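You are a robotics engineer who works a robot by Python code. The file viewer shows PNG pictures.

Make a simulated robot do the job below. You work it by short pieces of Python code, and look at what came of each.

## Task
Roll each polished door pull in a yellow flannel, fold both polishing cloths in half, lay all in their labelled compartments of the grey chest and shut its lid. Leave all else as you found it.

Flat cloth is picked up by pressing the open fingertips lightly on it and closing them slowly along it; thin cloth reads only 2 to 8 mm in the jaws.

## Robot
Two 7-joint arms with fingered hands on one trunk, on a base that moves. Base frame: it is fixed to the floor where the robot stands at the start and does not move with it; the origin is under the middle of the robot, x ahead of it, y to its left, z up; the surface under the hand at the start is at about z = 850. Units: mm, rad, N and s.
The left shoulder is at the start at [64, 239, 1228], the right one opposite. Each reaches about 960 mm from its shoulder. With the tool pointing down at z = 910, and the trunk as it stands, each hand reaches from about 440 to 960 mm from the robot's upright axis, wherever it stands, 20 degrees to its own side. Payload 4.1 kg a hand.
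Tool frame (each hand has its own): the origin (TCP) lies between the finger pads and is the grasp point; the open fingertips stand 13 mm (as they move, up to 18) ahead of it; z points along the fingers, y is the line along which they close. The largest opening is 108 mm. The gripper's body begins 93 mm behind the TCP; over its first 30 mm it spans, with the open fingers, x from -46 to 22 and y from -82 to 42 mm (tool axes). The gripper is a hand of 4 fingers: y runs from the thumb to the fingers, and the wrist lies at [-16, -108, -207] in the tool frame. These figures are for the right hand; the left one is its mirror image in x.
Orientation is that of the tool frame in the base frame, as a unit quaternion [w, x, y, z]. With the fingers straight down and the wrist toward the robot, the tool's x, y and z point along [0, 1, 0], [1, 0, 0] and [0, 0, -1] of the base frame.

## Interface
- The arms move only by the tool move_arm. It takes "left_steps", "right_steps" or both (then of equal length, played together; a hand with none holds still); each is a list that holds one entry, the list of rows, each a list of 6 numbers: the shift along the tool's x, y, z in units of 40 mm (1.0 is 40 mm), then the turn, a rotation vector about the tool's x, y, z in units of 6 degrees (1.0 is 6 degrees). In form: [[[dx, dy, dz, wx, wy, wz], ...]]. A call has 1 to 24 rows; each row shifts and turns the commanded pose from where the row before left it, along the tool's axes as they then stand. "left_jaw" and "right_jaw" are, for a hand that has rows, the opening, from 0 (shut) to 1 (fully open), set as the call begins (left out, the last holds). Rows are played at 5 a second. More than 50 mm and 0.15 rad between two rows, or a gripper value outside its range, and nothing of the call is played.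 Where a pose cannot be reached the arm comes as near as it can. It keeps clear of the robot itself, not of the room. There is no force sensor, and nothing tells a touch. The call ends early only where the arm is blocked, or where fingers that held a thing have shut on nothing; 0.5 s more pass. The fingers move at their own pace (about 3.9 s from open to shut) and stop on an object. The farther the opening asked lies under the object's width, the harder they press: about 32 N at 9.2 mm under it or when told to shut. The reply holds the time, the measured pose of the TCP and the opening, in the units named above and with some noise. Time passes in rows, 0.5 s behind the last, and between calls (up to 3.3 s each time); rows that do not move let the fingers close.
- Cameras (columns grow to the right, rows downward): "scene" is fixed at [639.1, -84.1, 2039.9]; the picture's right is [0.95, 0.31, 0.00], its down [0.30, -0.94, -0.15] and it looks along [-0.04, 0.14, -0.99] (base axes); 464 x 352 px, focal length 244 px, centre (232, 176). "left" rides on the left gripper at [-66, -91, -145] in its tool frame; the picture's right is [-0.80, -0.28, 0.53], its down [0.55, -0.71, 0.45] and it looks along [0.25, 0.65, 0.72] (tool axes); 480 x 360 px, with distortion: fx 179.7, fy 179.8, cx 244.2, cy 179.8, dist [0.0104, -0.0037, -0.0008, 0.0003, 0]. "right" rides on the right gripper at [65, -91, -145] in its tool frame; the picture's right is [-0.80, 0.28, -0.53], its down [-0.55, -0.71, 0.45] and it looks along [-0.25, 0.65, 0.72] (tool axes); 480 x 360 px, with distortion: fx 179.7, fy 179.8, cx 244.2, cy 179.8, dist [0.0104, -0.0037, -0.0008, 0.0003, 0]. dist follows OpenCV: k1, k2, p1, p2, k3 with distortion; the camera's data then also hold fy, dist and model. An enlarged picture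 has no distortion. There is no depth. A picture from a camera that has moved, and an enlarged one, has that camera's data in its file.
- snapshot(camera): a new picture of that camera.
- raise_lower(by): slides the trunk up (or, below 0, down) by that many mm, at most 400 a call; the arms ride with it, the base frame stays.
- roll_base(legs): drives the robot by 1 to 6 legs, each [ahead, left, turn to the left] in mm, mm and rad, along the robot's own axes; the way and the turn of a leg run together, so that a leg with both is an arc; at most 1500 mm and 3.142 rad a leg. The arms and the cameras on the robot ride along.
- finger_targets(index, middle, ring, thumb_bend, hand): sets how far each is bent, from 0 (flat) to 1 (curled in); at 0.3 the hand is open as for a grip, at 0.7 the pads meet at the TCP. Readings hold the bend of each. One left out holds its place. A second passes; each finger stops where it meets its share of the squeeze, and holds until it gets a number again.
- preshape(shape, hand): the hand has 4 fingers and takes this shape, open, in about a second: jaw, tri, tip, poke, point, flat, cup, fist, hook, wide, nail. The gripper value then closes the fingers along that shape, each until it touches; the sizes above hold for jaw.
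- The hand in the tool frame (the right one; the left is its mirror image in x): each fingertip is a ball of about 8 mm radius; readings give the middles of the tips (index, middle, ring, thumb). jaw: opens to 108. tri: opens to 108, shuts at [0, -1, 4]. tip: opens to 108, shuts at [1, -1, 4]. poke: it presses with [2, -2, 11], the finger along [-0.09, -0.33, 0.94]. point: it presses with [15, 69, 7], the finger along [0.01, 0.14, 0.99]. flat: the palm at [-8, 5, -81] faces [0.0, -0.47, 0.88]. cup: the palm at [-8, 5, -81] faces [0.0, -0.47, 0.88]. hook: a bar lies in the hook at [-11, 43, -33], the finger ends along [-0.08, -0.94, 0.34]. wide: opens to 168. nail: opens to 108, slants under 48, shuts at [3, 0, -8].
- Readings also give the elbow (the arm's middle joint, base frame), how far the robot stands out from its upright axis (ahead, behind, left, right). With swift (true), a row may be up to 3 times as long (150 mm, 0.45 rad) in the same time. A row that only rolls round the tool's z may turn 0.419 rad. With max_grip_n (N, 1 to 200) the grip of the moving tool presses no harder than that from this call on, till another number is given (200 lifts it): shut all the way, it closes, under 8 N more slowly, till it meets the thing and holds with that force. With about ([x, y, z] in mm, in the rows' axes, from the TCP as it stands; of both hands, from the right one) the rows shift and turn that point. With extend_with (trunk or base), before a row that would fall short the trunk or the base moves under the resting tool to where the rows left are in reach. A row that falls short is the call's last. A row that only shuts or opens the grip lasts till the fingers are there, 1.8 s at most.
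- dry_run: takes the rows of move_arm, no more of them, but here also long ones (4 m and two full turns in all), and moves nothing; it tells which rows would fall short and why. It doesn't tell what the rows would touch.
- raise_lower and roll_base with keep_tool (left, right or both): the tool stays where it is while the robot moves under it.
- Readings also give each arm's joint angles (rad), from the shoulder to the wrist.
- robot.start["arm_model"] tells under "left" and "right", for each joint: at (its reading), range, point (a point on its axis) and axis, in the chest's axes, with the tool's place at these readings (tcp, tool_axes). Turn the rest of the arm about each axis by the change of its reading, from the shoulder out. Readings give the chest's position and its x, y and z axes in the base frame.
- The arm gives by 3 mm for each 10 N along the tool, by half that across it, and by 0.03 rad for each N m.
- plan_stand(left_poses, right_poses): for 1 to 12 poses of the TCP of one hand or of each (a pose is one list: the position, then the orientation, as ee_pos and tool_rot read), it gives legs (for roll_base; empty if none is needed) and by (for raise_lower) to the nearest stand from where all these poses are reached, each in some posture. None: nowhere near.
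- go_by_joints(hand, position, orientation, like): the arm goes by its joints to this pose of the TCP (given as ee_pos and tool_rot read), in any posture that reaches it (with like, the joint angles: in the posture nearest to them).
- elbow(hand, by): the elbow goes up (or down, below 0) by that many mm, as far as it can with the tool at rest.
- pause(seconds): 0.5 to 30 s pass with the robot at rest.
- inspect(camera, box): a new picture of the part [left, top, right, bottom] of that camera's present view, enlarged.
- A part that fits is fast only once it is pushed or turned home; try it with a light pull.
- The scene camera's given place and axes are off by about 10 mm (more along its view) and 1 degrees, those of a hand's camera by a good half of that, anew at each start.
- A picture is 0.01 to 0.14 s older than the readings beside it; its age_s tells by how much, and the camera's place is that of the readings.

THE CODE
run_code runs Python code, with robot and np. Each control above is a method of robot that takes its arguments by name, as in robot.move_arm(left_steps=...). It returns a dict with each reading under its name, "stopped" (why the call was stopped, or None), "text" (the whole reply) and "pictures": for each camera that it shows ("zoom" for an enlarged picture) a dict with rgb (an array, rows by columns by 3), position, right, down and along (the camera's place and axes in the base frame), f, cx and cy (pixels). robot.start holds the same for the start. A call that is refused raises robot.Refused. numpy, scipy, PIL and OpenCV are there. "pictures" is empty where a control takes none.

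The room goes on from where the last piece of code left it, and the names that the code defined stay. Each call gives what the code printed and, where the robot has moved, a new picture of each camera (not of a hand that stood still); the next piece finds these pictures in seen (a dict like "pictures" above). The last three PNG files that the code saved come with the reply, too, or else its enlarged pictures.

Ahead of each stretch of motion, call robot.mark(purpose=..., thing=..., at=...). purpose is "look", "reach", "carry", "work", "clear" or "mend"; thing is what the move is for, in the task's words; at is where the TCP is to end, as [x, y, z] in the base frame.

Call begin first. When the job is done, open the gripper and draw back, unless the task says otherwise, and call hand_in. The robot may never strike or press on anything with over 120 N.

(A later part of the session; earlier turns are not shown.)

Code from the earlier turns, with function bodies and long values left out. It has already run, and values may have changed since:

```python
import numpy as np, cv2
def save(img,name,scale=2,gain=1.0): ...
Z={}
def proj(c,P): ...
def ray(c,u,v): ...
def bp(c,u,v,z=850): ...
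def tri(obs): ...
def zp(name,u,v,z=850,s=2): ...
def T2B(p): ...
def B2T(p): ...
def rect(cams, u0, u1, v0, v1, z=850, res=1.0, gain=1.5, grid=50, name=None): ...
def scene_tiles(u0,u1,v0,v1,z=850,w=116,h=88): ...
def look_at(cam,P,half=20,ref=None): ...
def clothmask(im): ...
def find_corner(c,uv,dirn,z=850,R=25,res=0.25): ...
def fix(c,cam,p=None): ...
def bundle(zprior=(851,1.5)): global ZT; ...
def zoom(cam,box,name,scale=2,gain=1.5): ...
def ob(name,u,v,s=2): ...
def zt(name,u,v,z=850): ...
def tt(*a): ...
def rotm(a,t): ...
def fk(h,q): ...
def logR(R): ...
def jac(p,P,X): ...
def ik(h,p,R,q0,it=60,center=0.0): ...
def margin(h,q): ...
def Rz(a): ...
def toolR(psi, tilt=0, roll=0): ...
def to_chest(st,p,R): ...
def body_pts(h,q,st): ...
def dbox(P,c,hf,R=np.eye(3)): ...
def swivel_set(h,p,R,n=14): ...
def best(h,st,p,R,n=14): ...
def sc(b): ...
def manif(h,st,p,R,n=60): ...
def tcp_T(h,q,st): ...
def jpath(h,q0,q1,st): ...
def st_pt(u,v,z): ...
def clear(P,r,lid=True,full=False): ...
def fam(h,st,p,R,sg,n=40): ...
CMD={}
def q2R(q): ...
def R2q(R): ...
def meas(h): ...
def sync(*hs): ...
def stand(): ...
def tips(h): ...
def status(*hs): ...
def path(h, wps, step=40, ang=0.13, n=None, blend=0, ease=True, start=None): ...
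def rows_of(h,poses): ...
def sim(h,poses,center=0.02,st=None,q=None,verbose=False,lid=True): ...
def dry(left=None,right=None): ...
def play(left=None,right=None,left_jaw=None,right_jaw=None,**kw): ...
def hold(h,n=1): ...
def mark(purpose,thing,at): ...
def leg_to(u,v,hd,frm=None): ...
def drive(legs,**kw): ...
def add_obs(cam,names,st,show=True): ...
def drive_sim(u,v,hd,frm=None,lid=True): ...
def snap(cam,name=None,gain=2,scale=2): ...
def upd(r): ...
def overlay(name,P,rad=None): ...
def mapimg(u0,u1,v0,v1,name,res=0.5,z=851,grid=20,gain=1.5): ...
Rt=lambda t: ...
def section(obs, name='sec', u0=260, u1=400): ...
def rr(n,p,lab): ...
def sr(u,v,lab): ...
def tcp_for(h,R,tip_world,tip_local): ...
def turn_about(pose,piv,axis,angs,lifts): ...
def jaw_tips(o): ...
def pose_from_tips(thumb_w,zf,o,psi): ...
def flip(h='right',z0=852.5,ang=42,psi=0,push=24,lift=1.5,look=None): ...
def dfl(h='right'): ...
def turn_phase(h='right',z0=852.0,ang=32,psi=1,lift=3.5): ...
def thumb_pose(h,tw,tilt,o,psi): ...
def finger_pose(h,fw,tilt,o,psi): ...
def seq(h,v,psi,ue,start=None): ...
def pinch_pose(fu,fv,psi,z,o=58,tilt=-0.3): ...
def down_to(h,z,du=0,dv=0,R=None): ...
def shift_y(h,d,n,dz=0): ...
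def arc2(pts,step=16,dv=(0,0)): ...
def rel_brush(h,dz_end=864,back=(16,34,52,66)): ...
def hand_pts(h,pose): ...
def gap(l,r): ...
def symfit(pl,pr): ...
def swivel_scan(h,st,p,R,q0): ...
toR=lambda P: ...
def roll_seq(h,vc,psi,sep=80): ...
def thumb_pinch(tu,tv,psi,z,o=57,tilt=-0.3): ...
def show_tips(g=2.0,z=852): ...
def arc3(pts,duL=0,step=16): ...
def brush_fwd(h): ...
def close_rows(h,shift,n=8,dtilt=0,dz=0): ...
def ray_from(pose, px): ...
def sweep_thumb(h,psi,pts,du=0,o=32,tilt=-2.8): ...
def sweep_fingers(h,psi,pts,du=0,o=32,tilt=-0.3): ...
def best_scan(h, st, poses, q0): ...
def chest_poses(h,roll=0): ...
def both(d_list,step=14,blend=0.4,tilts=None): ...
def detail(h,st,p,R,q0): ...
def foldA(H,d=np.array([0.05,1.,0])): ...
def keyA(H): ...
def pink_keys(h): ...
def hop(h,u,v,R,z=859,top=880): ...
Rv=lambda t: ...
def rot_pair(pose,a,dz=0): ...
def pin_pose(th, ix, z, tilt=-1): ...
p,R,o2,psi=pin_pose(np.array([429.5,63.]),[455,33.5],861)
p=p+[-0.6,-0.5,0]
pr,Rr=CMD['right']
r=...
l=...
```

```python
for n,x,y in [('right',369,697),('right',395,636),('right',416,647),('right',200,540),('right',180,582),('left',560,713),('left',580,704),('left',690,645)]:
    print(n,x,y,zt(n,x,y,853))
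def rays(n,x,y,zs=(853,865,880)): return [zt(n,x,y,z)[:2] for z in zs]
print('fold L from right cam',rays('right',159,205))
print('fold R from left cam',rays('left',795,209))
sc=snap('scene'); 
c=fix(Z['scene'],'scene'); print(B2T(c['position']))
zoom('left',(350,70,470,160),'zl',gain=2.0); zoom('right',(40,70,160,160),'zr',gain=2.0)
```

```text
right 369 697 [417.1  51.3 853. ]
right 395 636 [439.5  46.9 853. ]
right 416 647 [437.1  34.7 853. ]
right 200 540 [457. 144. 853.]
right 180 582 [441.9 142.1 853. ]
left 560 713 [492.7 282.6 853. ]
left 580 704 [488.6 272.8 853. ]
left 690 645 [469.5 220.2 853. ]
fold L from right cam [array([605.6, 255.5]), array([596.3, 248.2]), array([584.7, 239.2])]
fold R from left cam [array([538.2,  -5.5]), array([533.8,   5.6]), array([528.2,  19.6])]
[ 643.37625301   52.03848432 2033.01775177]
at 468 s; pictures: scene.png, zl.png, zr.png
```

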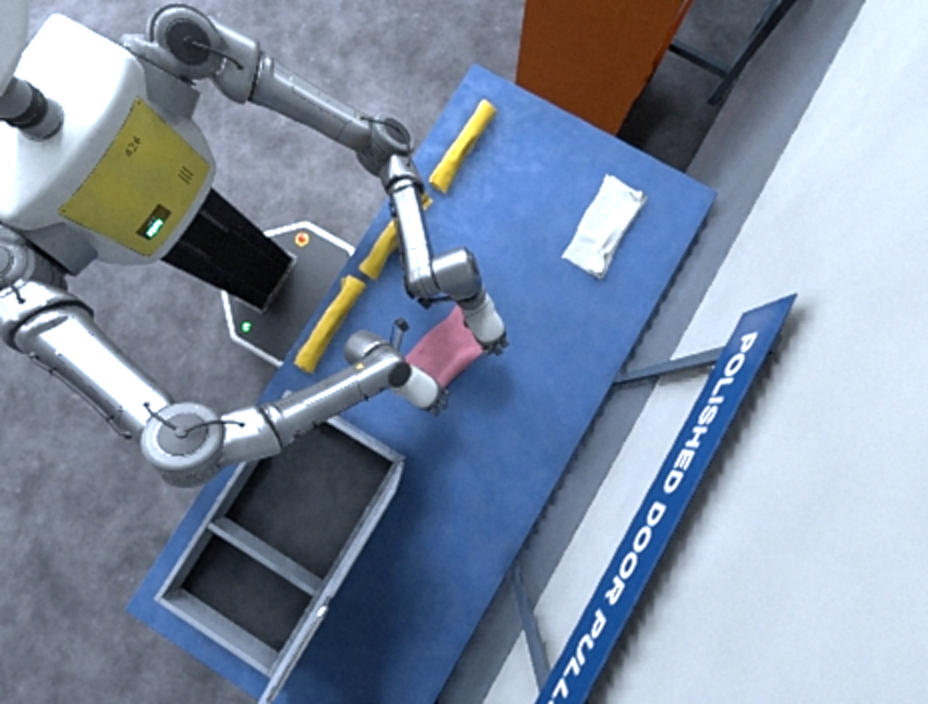

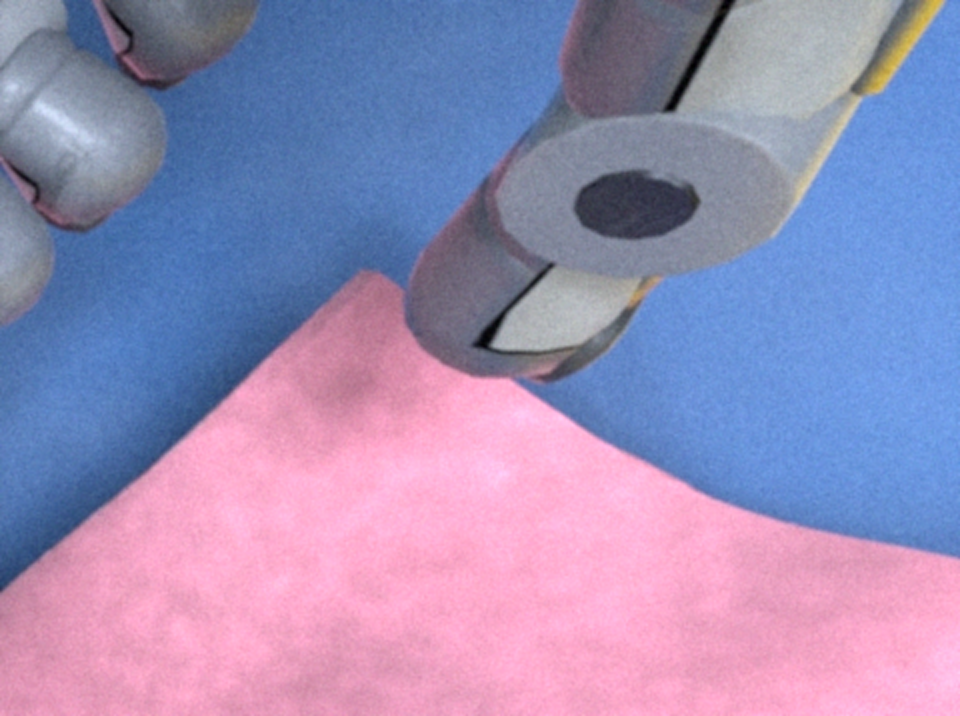

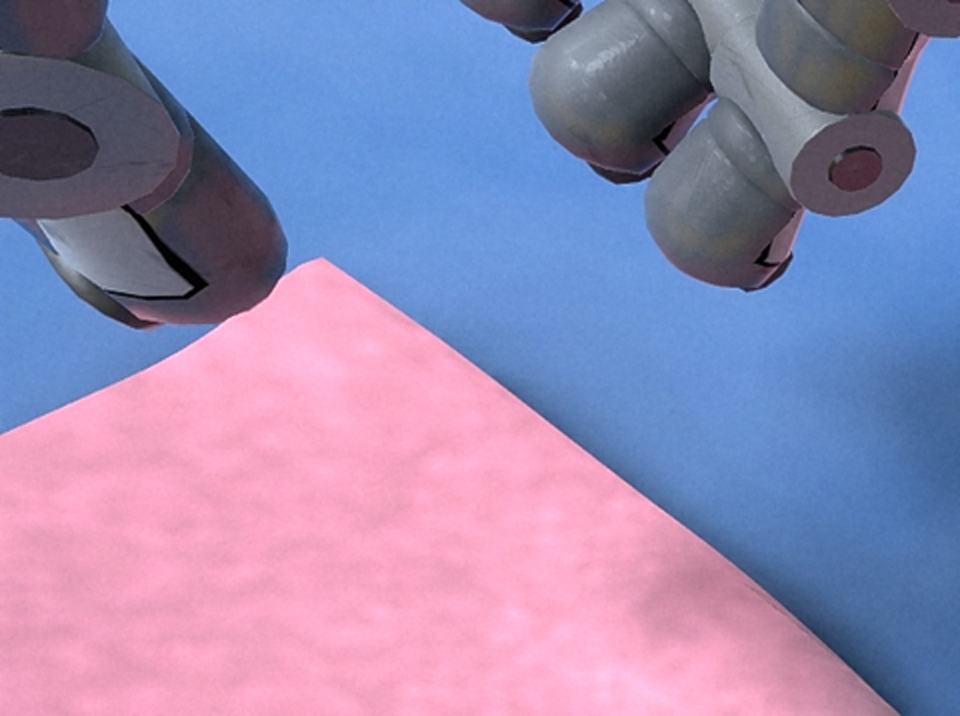

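```python
Lp=(np.array([549,211.4,860.]),toolR(-26,-0.3)); Rp=(np.array([502,60,860.]),toolR(-8,-0.3))
l=path('left',[(Lp[0]+[2,0,32],Lp[1]),(Lp[0]+[0,0,7],Lp[1]),Lp],n=7,blend=0.2); r=path('right',[(Rp[0]+[2,0,32],Rp[1]),(Rp[0]+[0,0,7],Rp[1]),Rp],n=7,blend=0.2)
print(gap(l,r)); sim('left',l,center=0); sim('right',r,center=0)
mark('reach','pink polishing cloth',r[-1][0])
play(left=l,right=r,left_jaw=47/108,right_jaw=47/108)
status(); print(tips('left').round(1),tips('right').round(1))
snap('left',gain=1.7); snap('right',gain=1.7)
```

```text
[20. 18. 16. 15. 15. 15. 15.]
left sim rows 7 err 0.0 min clear 107.0 min margin 0.81 q end [ 0.65  0.41 -0.71  1.48  0.51 -1.09  0.37]
right sim rows 7 err 0.001 min clear 132.0 min margin 0.58 q end [ 1.46  0.48 -1.83  1.38 -2.28  0.98 -1.38]
t 470.1 stand [-1.6550e+02  1.0230e+02  5.0000e-01  1.2965e+03] stopped: None
left [548.7 212.7 863.3] cmd-meas [ 0.3 -1.3 -3.3] [-0.3 -0.1 -0.3] open 47.0 [0.53, 0.53, 0.53, 0.53] q [ 0.66  0.41 -0.71  1.5   0.5  -1.11  0.38] elbow [ 164.  448. 1032.] clear 109
right [501.9  61.  864. ] cmd-meas [ 0.1 -1.  -4. ] [ 0.  -0.2  0.2] open 47.5 [0.53, 0.53, 0.53, 0.53] q [ 1.47  0.49 -1.82  1.39 -2.28  0.99 -1.39] elbow [ 303. -182. 1285.] clear 139
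[[572.5 190.9 859.2]
 [580.9 207.2 859.3]
 [588.1 223.  863.8]
 [521.1 229.2 859.8]] [[533.6  64.8 860.4]
 [530.9  47.3 860.3]
 [529.1  28.5 864.7]
 [469.7  62.1 861.2]]
at 470 s; pictures: scene, right, left, left.png, right.png
```

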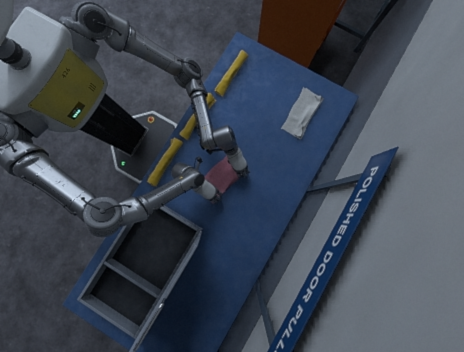

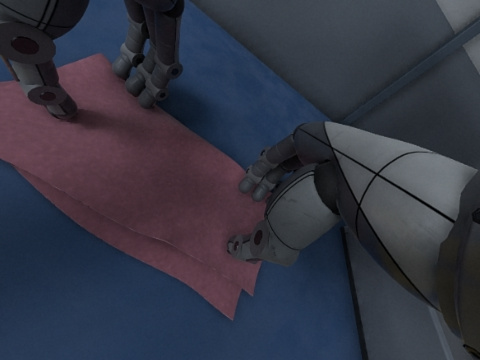

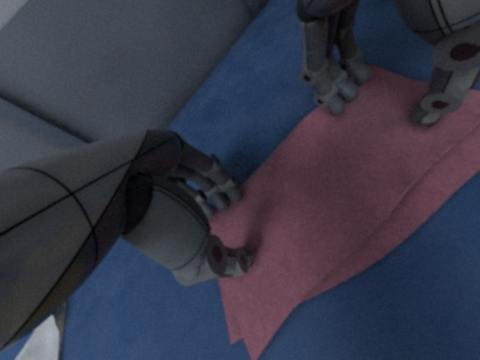

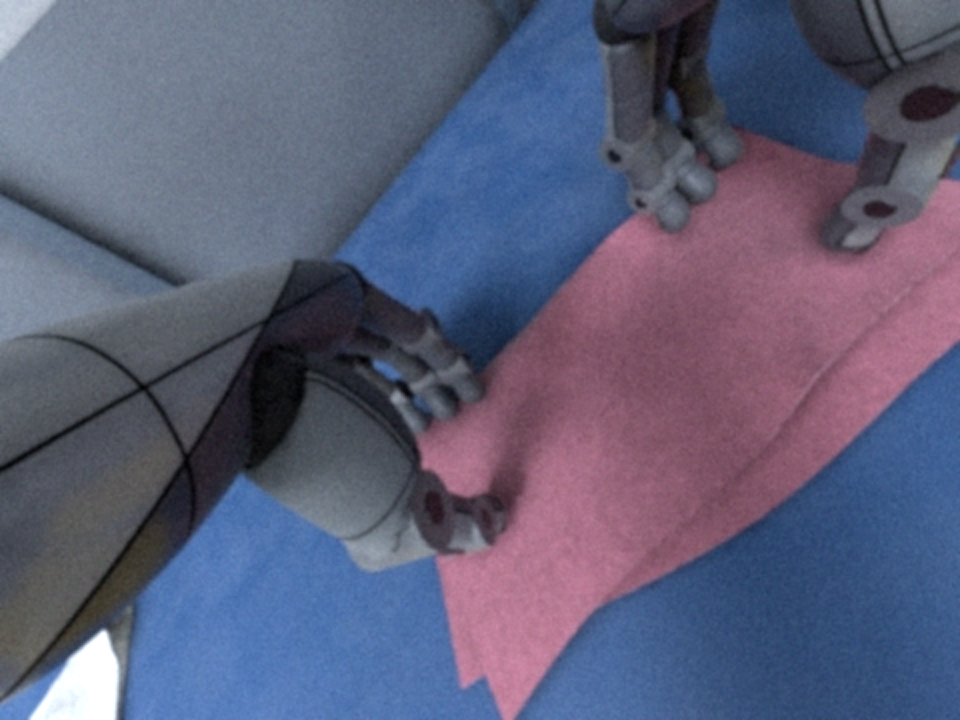

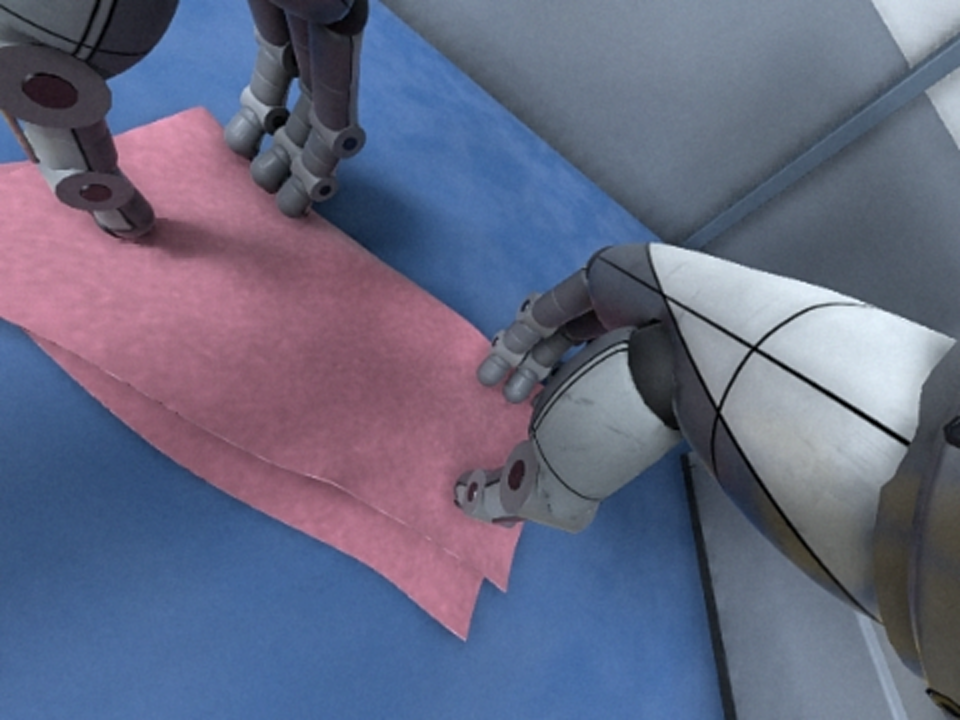

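```python
zoom('right',(85,40,185,115),'zr',gain=2.0); zoom('left',(290,55,390,130),'zl',gain=2.0); zoom('right',(205,150,295,218),'za',gain=2.0)
```

```text
at 470 s; pictures: zr.png, zl.png, za.png
```

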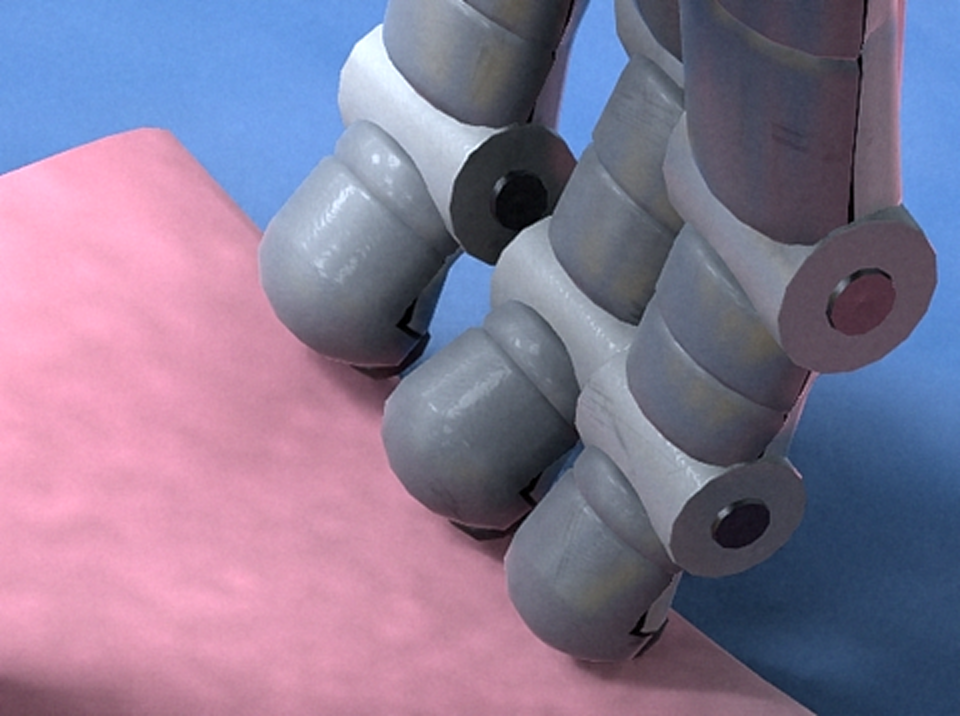

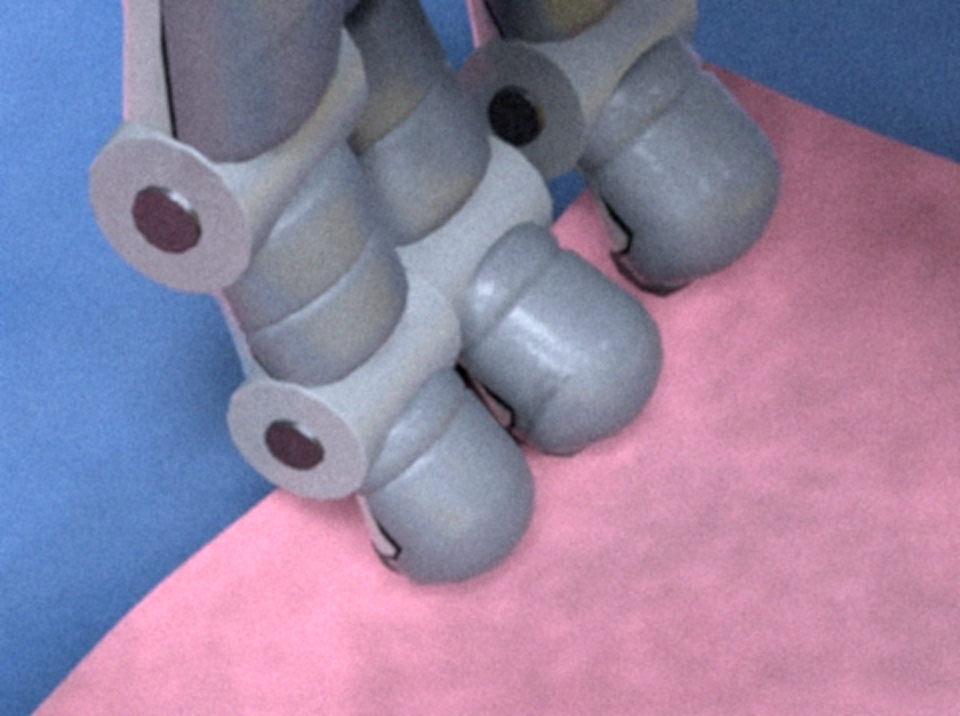

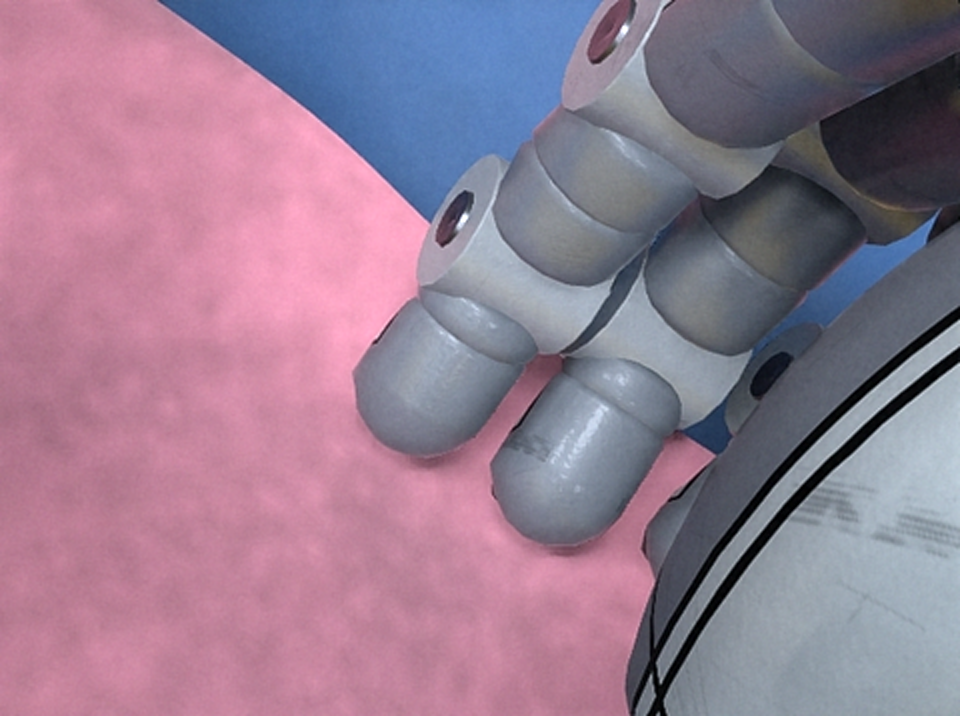

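```python
def close_pair(psi0,shift,n,dtilt):
    f=Rz(np.radians(psi0))@np.array([1.,0,0]); out=[]
    for h in('left','right'):
        p,R=CMD[h]
        out.append([(p+f*shift*(i+1)/n,R@rotm([1,0,0],np.radians(dtilt*((i+1)/n)**2))) for i in range(n)])
    return out
l,r=close_pair(-17,-16,7,-1.2)
mark('work','pink polishing cloth',r[-1][0])
play(left=l,right=r,left_jaw=0.145,right_jaw=0.145,max_grip_n=7.5)
status(); print(tips('left').round(1),tips('right').round(1))
zoom('right',(40,30,200,150),'zr',gain=2.0); zoom('left',(290,40,450,160),'zl',gain=2.0)
```

```text
t 472.0 stand [-1.6480e+02  1.0210e+02  5.0000e-01  1.2963e+03] stopped: None
left [533.8 216.4 862.3] cmd-meas [-0.1 -0.3 -2.3] [-0.   0.  -0.1] open 13.9 [0.69, 0.66, 0.68, 0.65] q [ 0.61  0.43 -0.7   1.57  0.47 -1.1   0.4 ] elbow [ 148.  459. 1022.] clear 102
right [487.5  66.3 863.1] cmd-meas [-0.8 -1.6 -3.1] [-0.3  0.3  0.1] open 14.1 [0.68, 0.67, 0.69, 0.65] q [ 1.48  0.49 -1.83  1.46 -2.35  1.03 -1.3 ] elbow [ 304. -181. 1286.] clear 136
[[540.1 204.7 860.3]
 [551.  219.3 859.8]
 [555.8 235.9 861.3]
 [524.8 220.6 861.6]] [[500.6  71.9 859.5]
 [499.1  55.  860.5]
 [492.7  37.6 863.3]
 [477.9  68.3 862.3]]
at 472 s; pictures: scene, right, left, zr.png, zl.png
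```

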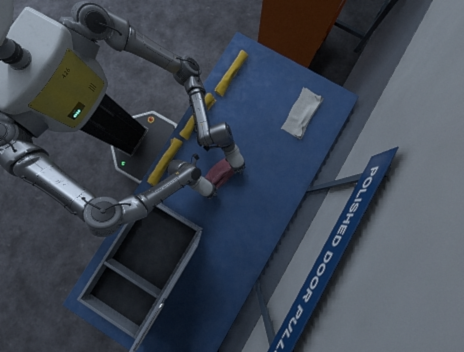

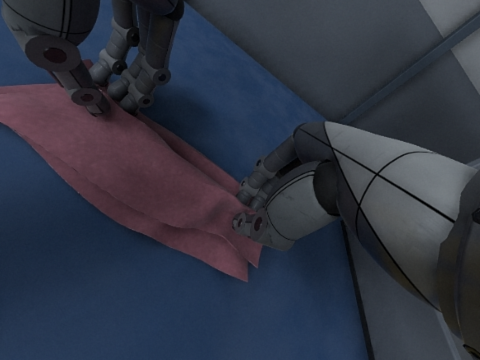

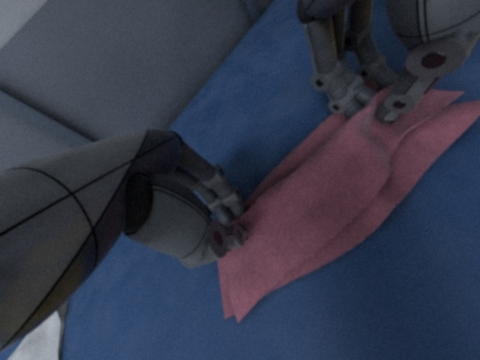

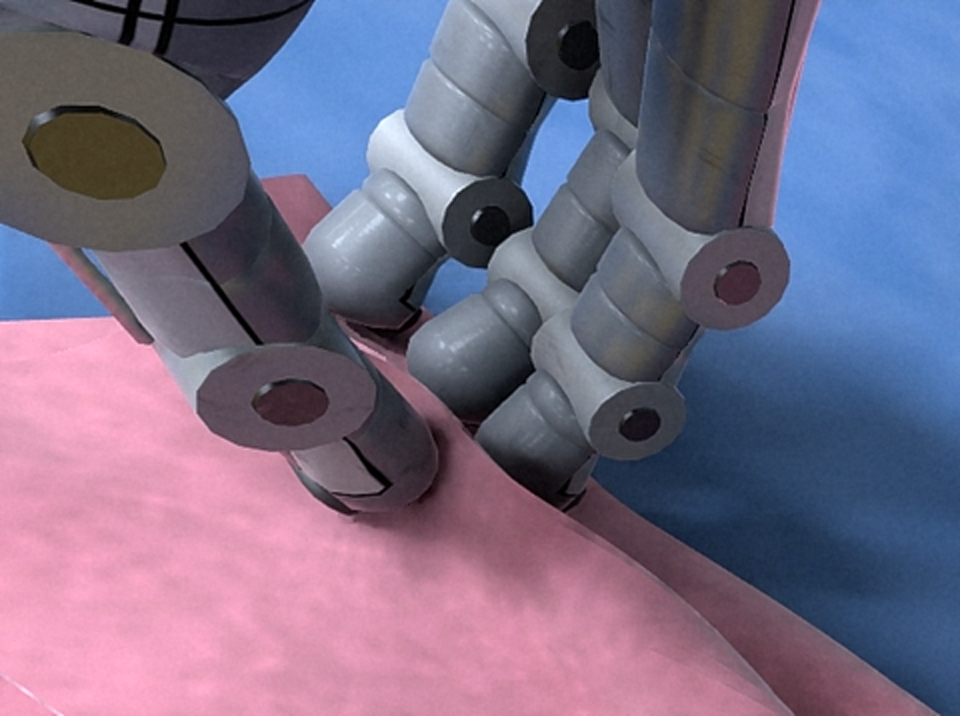

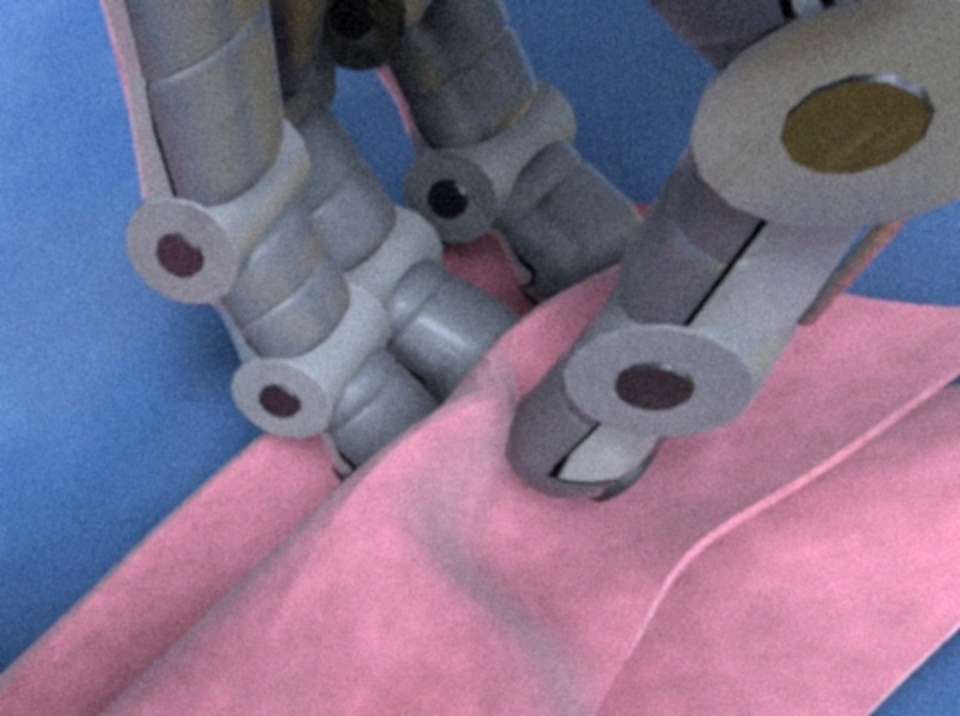

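```python
print('before', zt('right',465,641,852),zt('right',505,594,854),zt('left',463,689,852),zt('left',510,722,853))
snap('left',gain=1.7); snap('right',gain=1.7); mapimg(380,620,-20,320,'m',res=0.4,z=853)
```

```text
before [416.9  49.7 852. ] [435.2  34.9 854. ] [492.8 282.9 852. ] [473.6 273.1 853. ]
at 472 s; pictures: left.png, right.png, m.png
```

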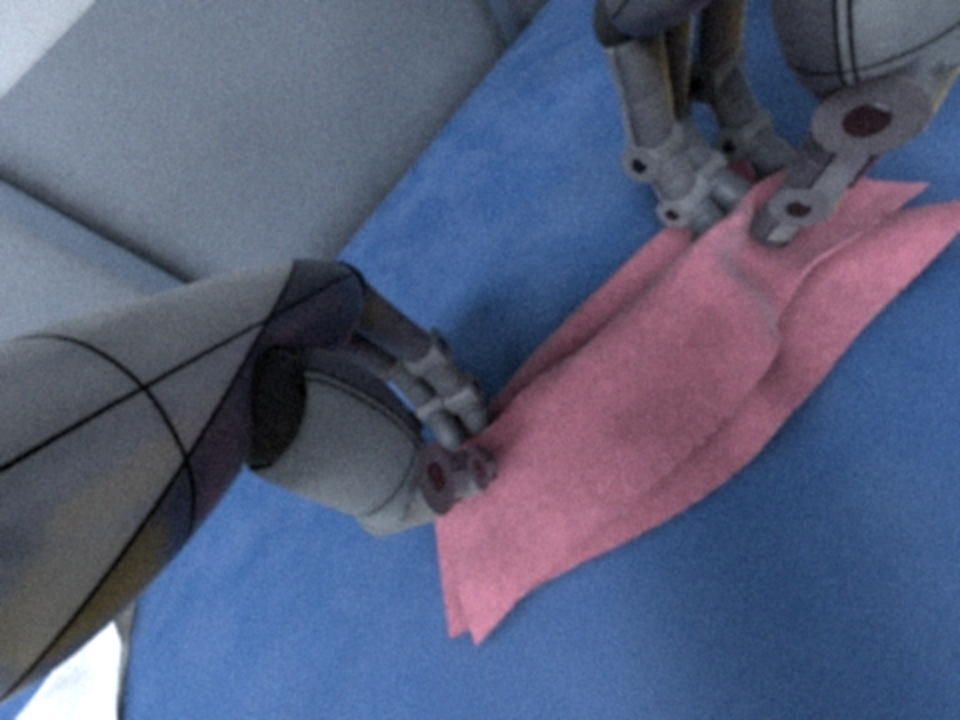

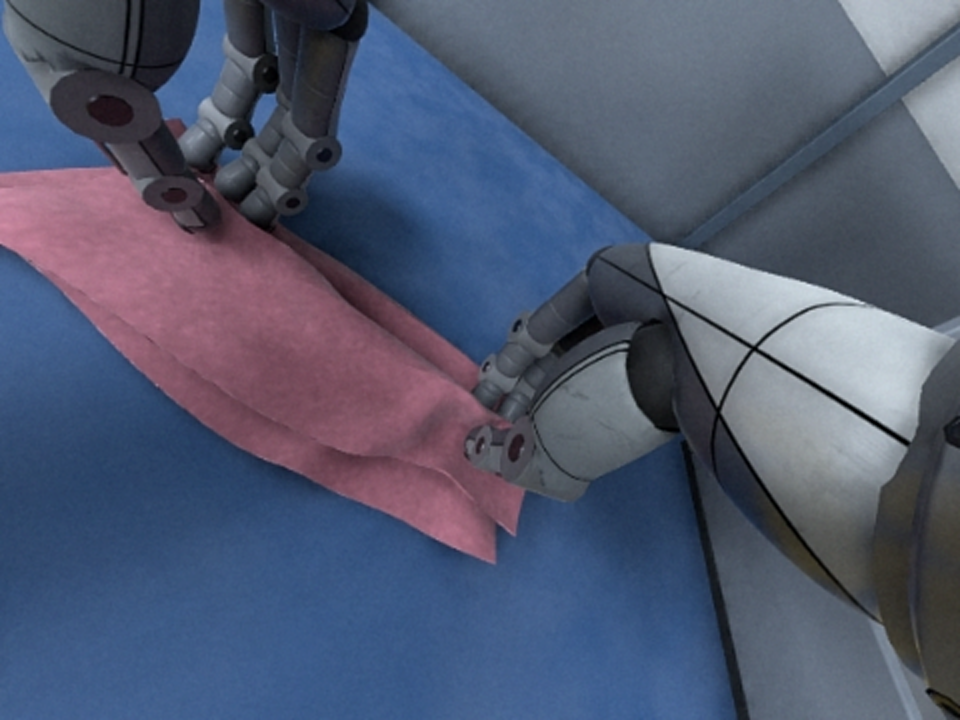

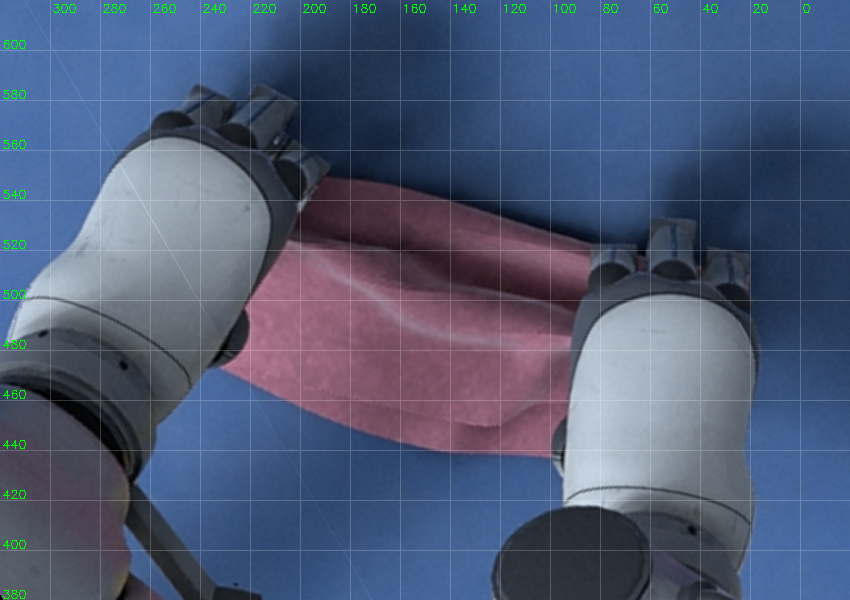

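```python
l,r=close_pair(-17,-2.5,4,-0.8)
play(left=l,right=r,left_jaw=0,right_jaw=0,max_grip_n=7.5)
status(); print(tips('left').round(1),tips('right').round(1))
zoom('right',(60,55,170,138),'zr',gain=2.0); zoom('left',(320,60,430,143),'zl',gain=2.0)
```

```text
t 473.7 stand [-1.6510e+02  1.0210e+02  5.0000e-01  1.2963e+03] stopped: None
left [531.  217.5 862.5] cmd-meas [ 0.3 -0.7 -2.5] [-0.   0.2 -0.1] open 9.4 [0.7, 0.68, 0.7, 0.67] q [ 0.59  0.43 -0.7   1.59  0.46 -1.09  0.4 ] elbow [ 144.  462. 1020.] clear 101
right [484.5  66.7 863.3] cmd-meas [-0.2 -1.2 -3.3] [-0.1  0.3  0.1] open 7.6 [0.69, 0.69, 0.7, 0.67] q [ 1.48  0.48 -1.83  1.48 -2.37  1.05 -1.27] elbow [ 304. -180. 1285.] clear 135
[[537.1 205.9 859. ]
 [546.4 220.8 860.1]
 [549.1 237.5 861.9]
 [524.  219.3 860.9]] [[494.6  74.1 860.2]
 [493.8  56.4 859.4]
 [486.7  37.7 861.8]
 [477.7  69.  861.6]]
at 474 s; pictures: scene, right, left, zr.png, zl.png
```

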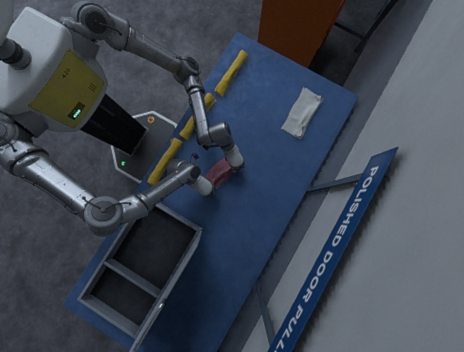

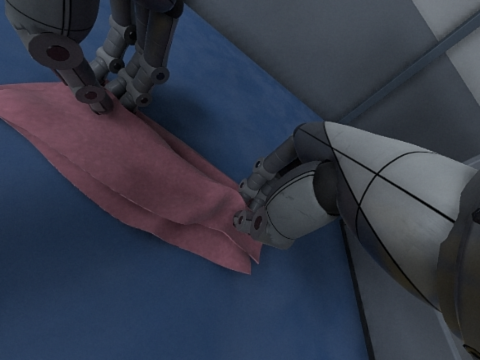

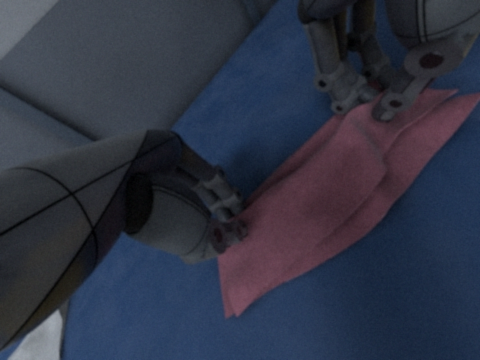

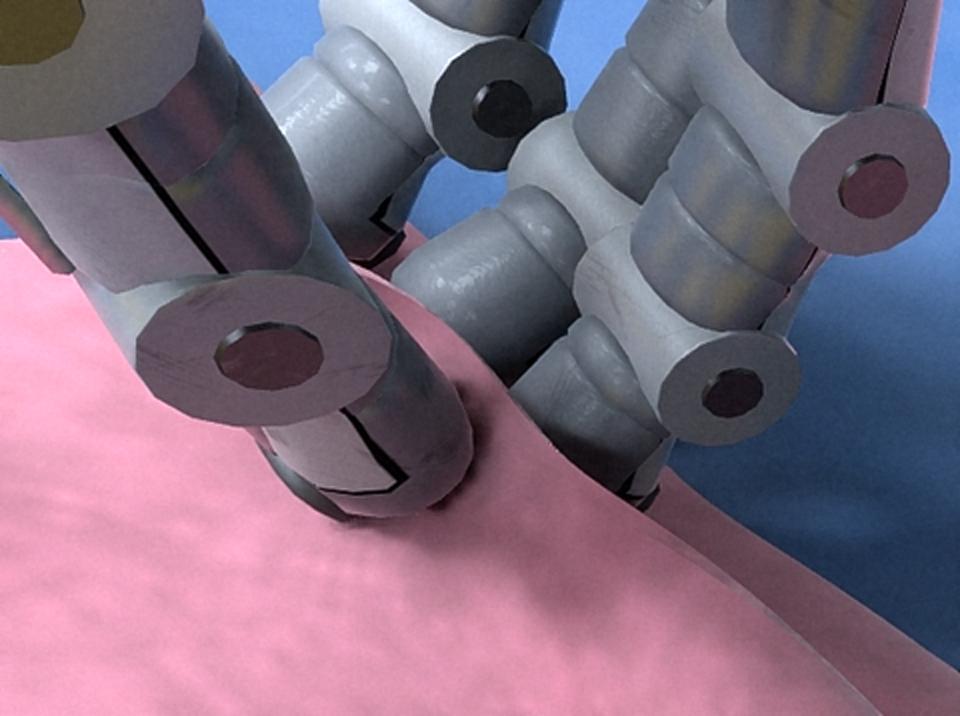

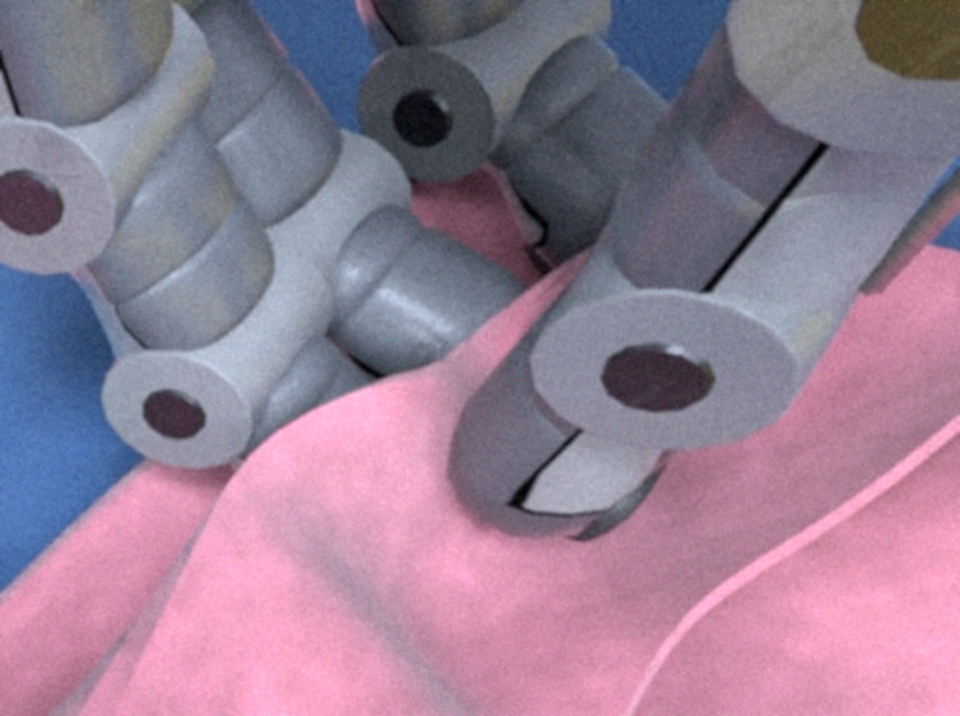

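```python
l,r=both([(0,0,28)],step=8)
mark('carry','pink polishing cloth',r[-1][0])
play(left=l,right=r)
status()
snap('left',gain=1.7); snap('right',gain=1.7)
```

```text
t 475.5 stand [-1.6370e+02  1.0230e+02  5.0000e-01  1.2962e+03] stopped: None
left [531.6 217.8 888.2] cmd-meas [-0.3 -1.  -0.2] [-0.1 -0.  -0.1] open 2.5 [0.69, 0.7, 0.71, 0.71] q [ 0.62  0.45 -0.68  1.64  0.48 -1.16  0.41] elbow [ 150.  466. 1027.] clear 106
right [484.5  66.5 888.1] cmd-meas [-0.2 -1.1 -0.1] [ 0.1 -0.2 -0. ] open 7.3 [0.7, 0.69, 0.71, 0.67] q [ 1.52  0.52 -1.82  1.52 -2.33  1.07 -1.29] elbow [ 304. -185. 1305.] clear 161
at 476 s; pictures: scene, right, left, left.png, right.png
```

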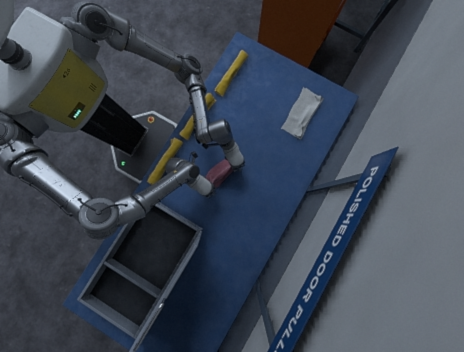

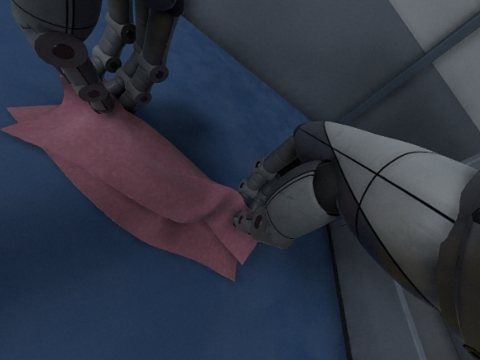

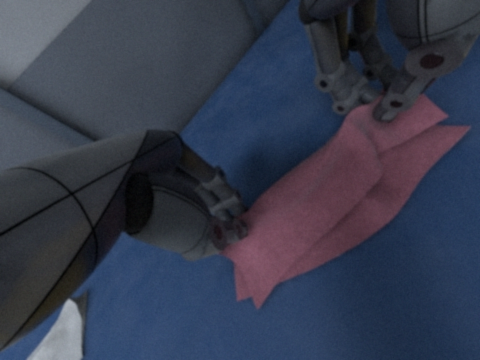

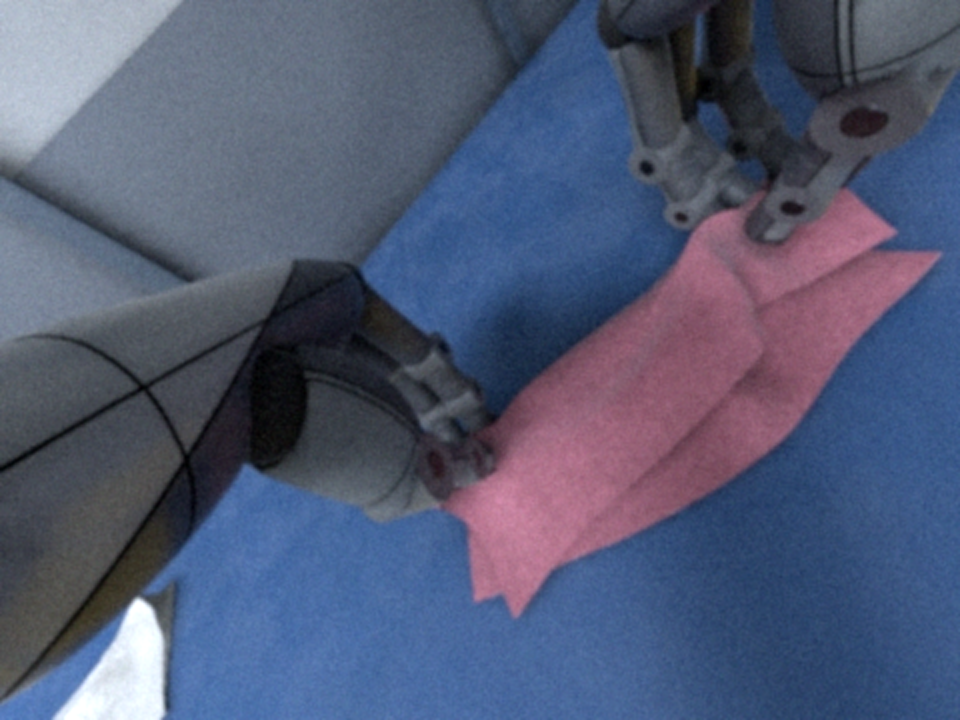

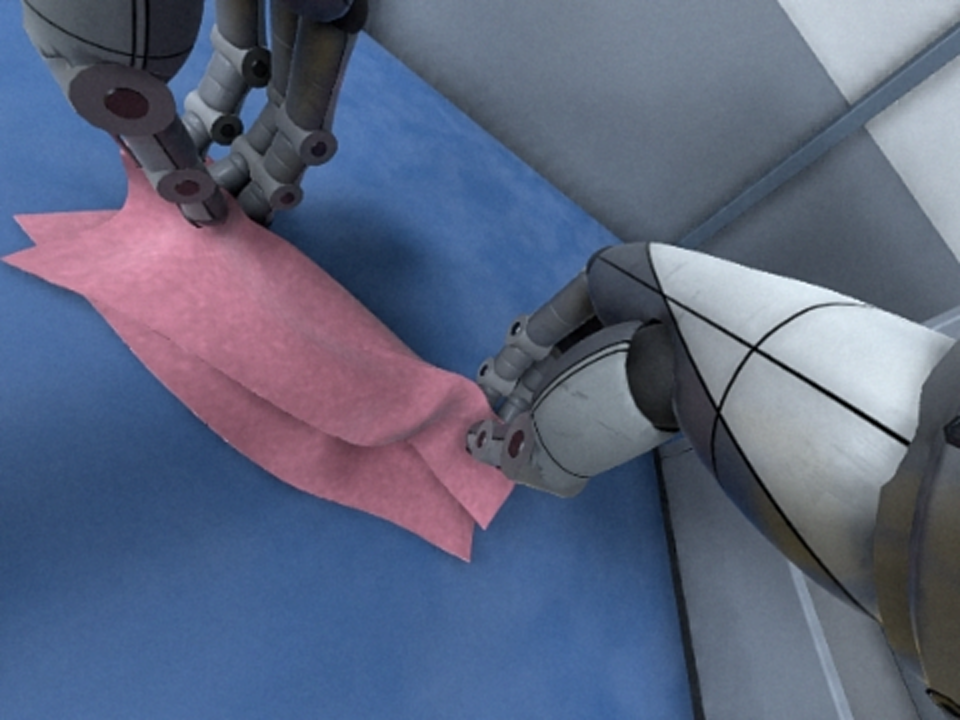

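```python
print('botR',tt(('left',941,253),('right',470,562)))
print('topR',tt(('left',896,232),('right',485,529)))
print('botL',tt(('left',475,602),('right',14,215)))
print('topL',tt(('left',516,618),('right',1,259)))
zoom('right',(30,55,170,160),'zr',gain=2.0); zoom('left',(320,70,480,190),'zl',gain=2.0); mapimg(380,620,-20,320,'m',res=0.4,z=860)
```

```text
botR (array([430.2,  49.3, 857.3]), array([0.2, 0.2]))
topR (array([444.2,  48.3, 865.1]), array([0., 0.]))
botL (array([501.6, 274.2, 855.2]), array([0., 0.]))
topL (array([481.7, 262.5, 856.5]), array([0., 0.]))
at 476 s; pictures: zr.png, zl.png, m.png
```

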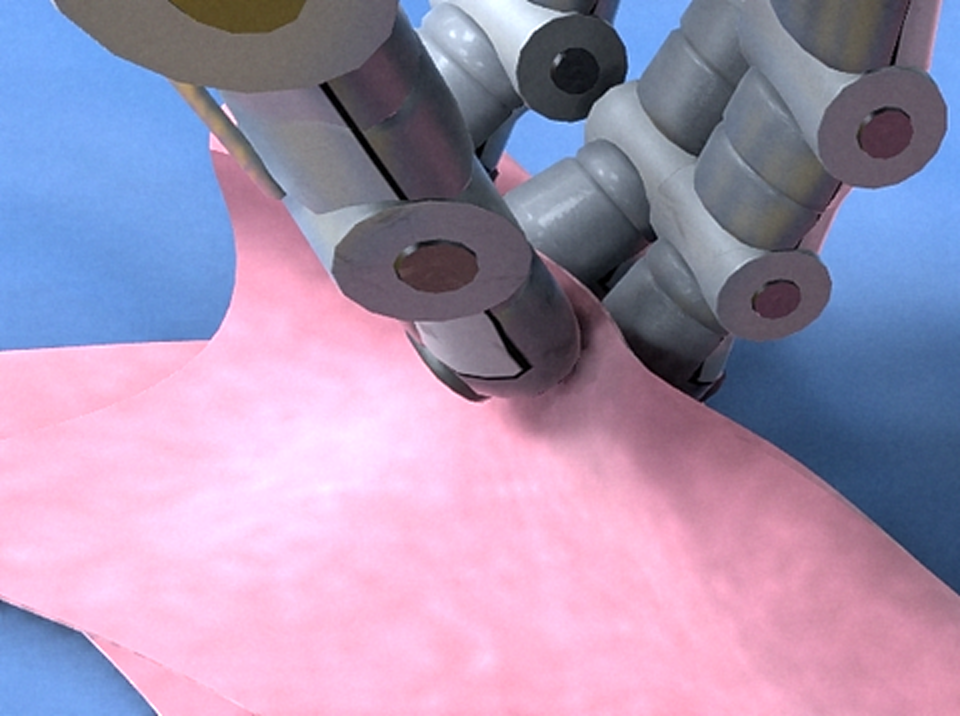

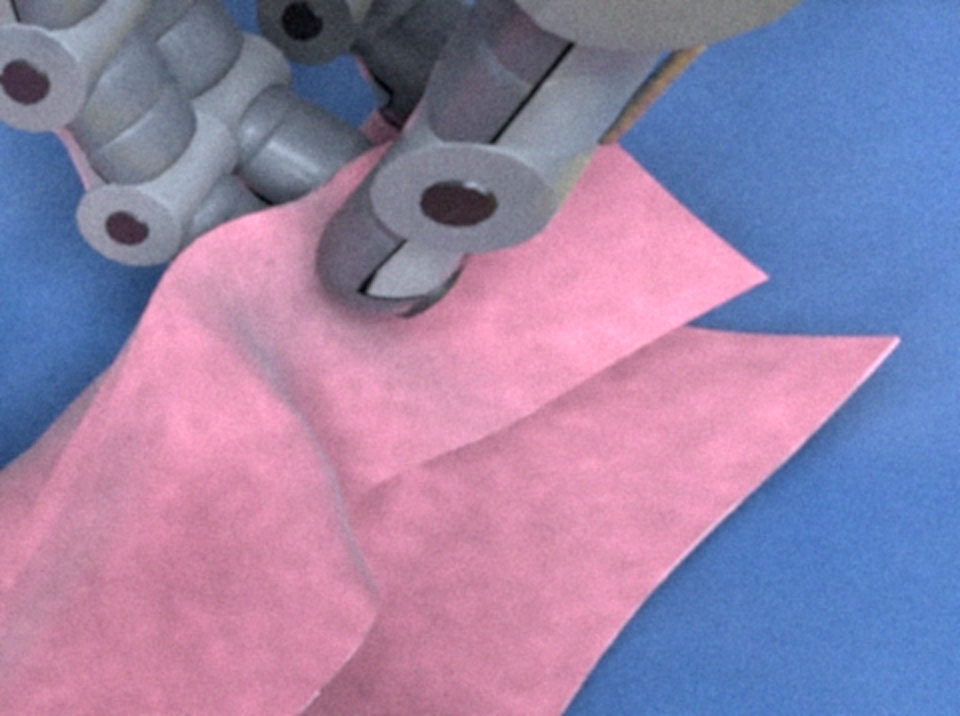

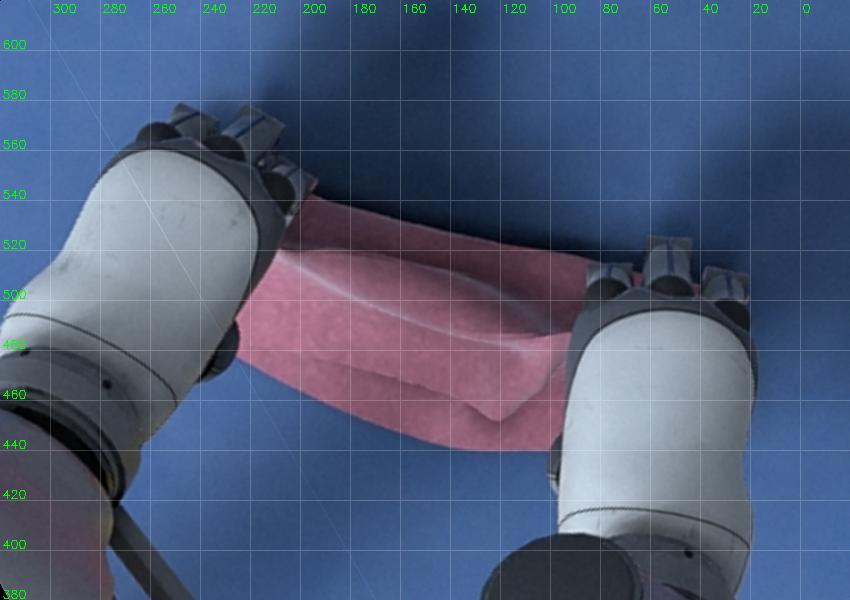

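```python
l,r=both([(0,0,35)],step=9)
mark('carry','pink polishing cloth',r[-1][0])
play(left=l,right=r)
status()
snap('left',gain=1.7); snap('right',gain=1.7)
```

```text
t 477.0 stand [-1.637e+02  1.023e+02  5.000e-01  1.297e+03] stopped: None
left [531.4 217.9 923.2] cmd-meas [-0.1 -1.1 -0.2] [-0.1 -0.  -0.1] open 0.0 [0.69, 0.7, 0.71, 0.71] q [ 0.65  0.48 -0.67  1.7   0.52 -1.22  0.44] elbow [ 160.  474. 1041.] clear 117
right [484.4  66.9 923.4] cmd-meas [-0.1 -1.5 -0.4] [-0.  -0.1 -0. ] open 7.3 [0.7, 0.69, 0.71, 0.67] q [ 1.57  0.55 -1.8   1.57 -2.27  1.09 -1.32] elbow [ 303. -192. 1331.] clear 177
at 477 s; pictures: scene, right, left, left.png, right.png
```

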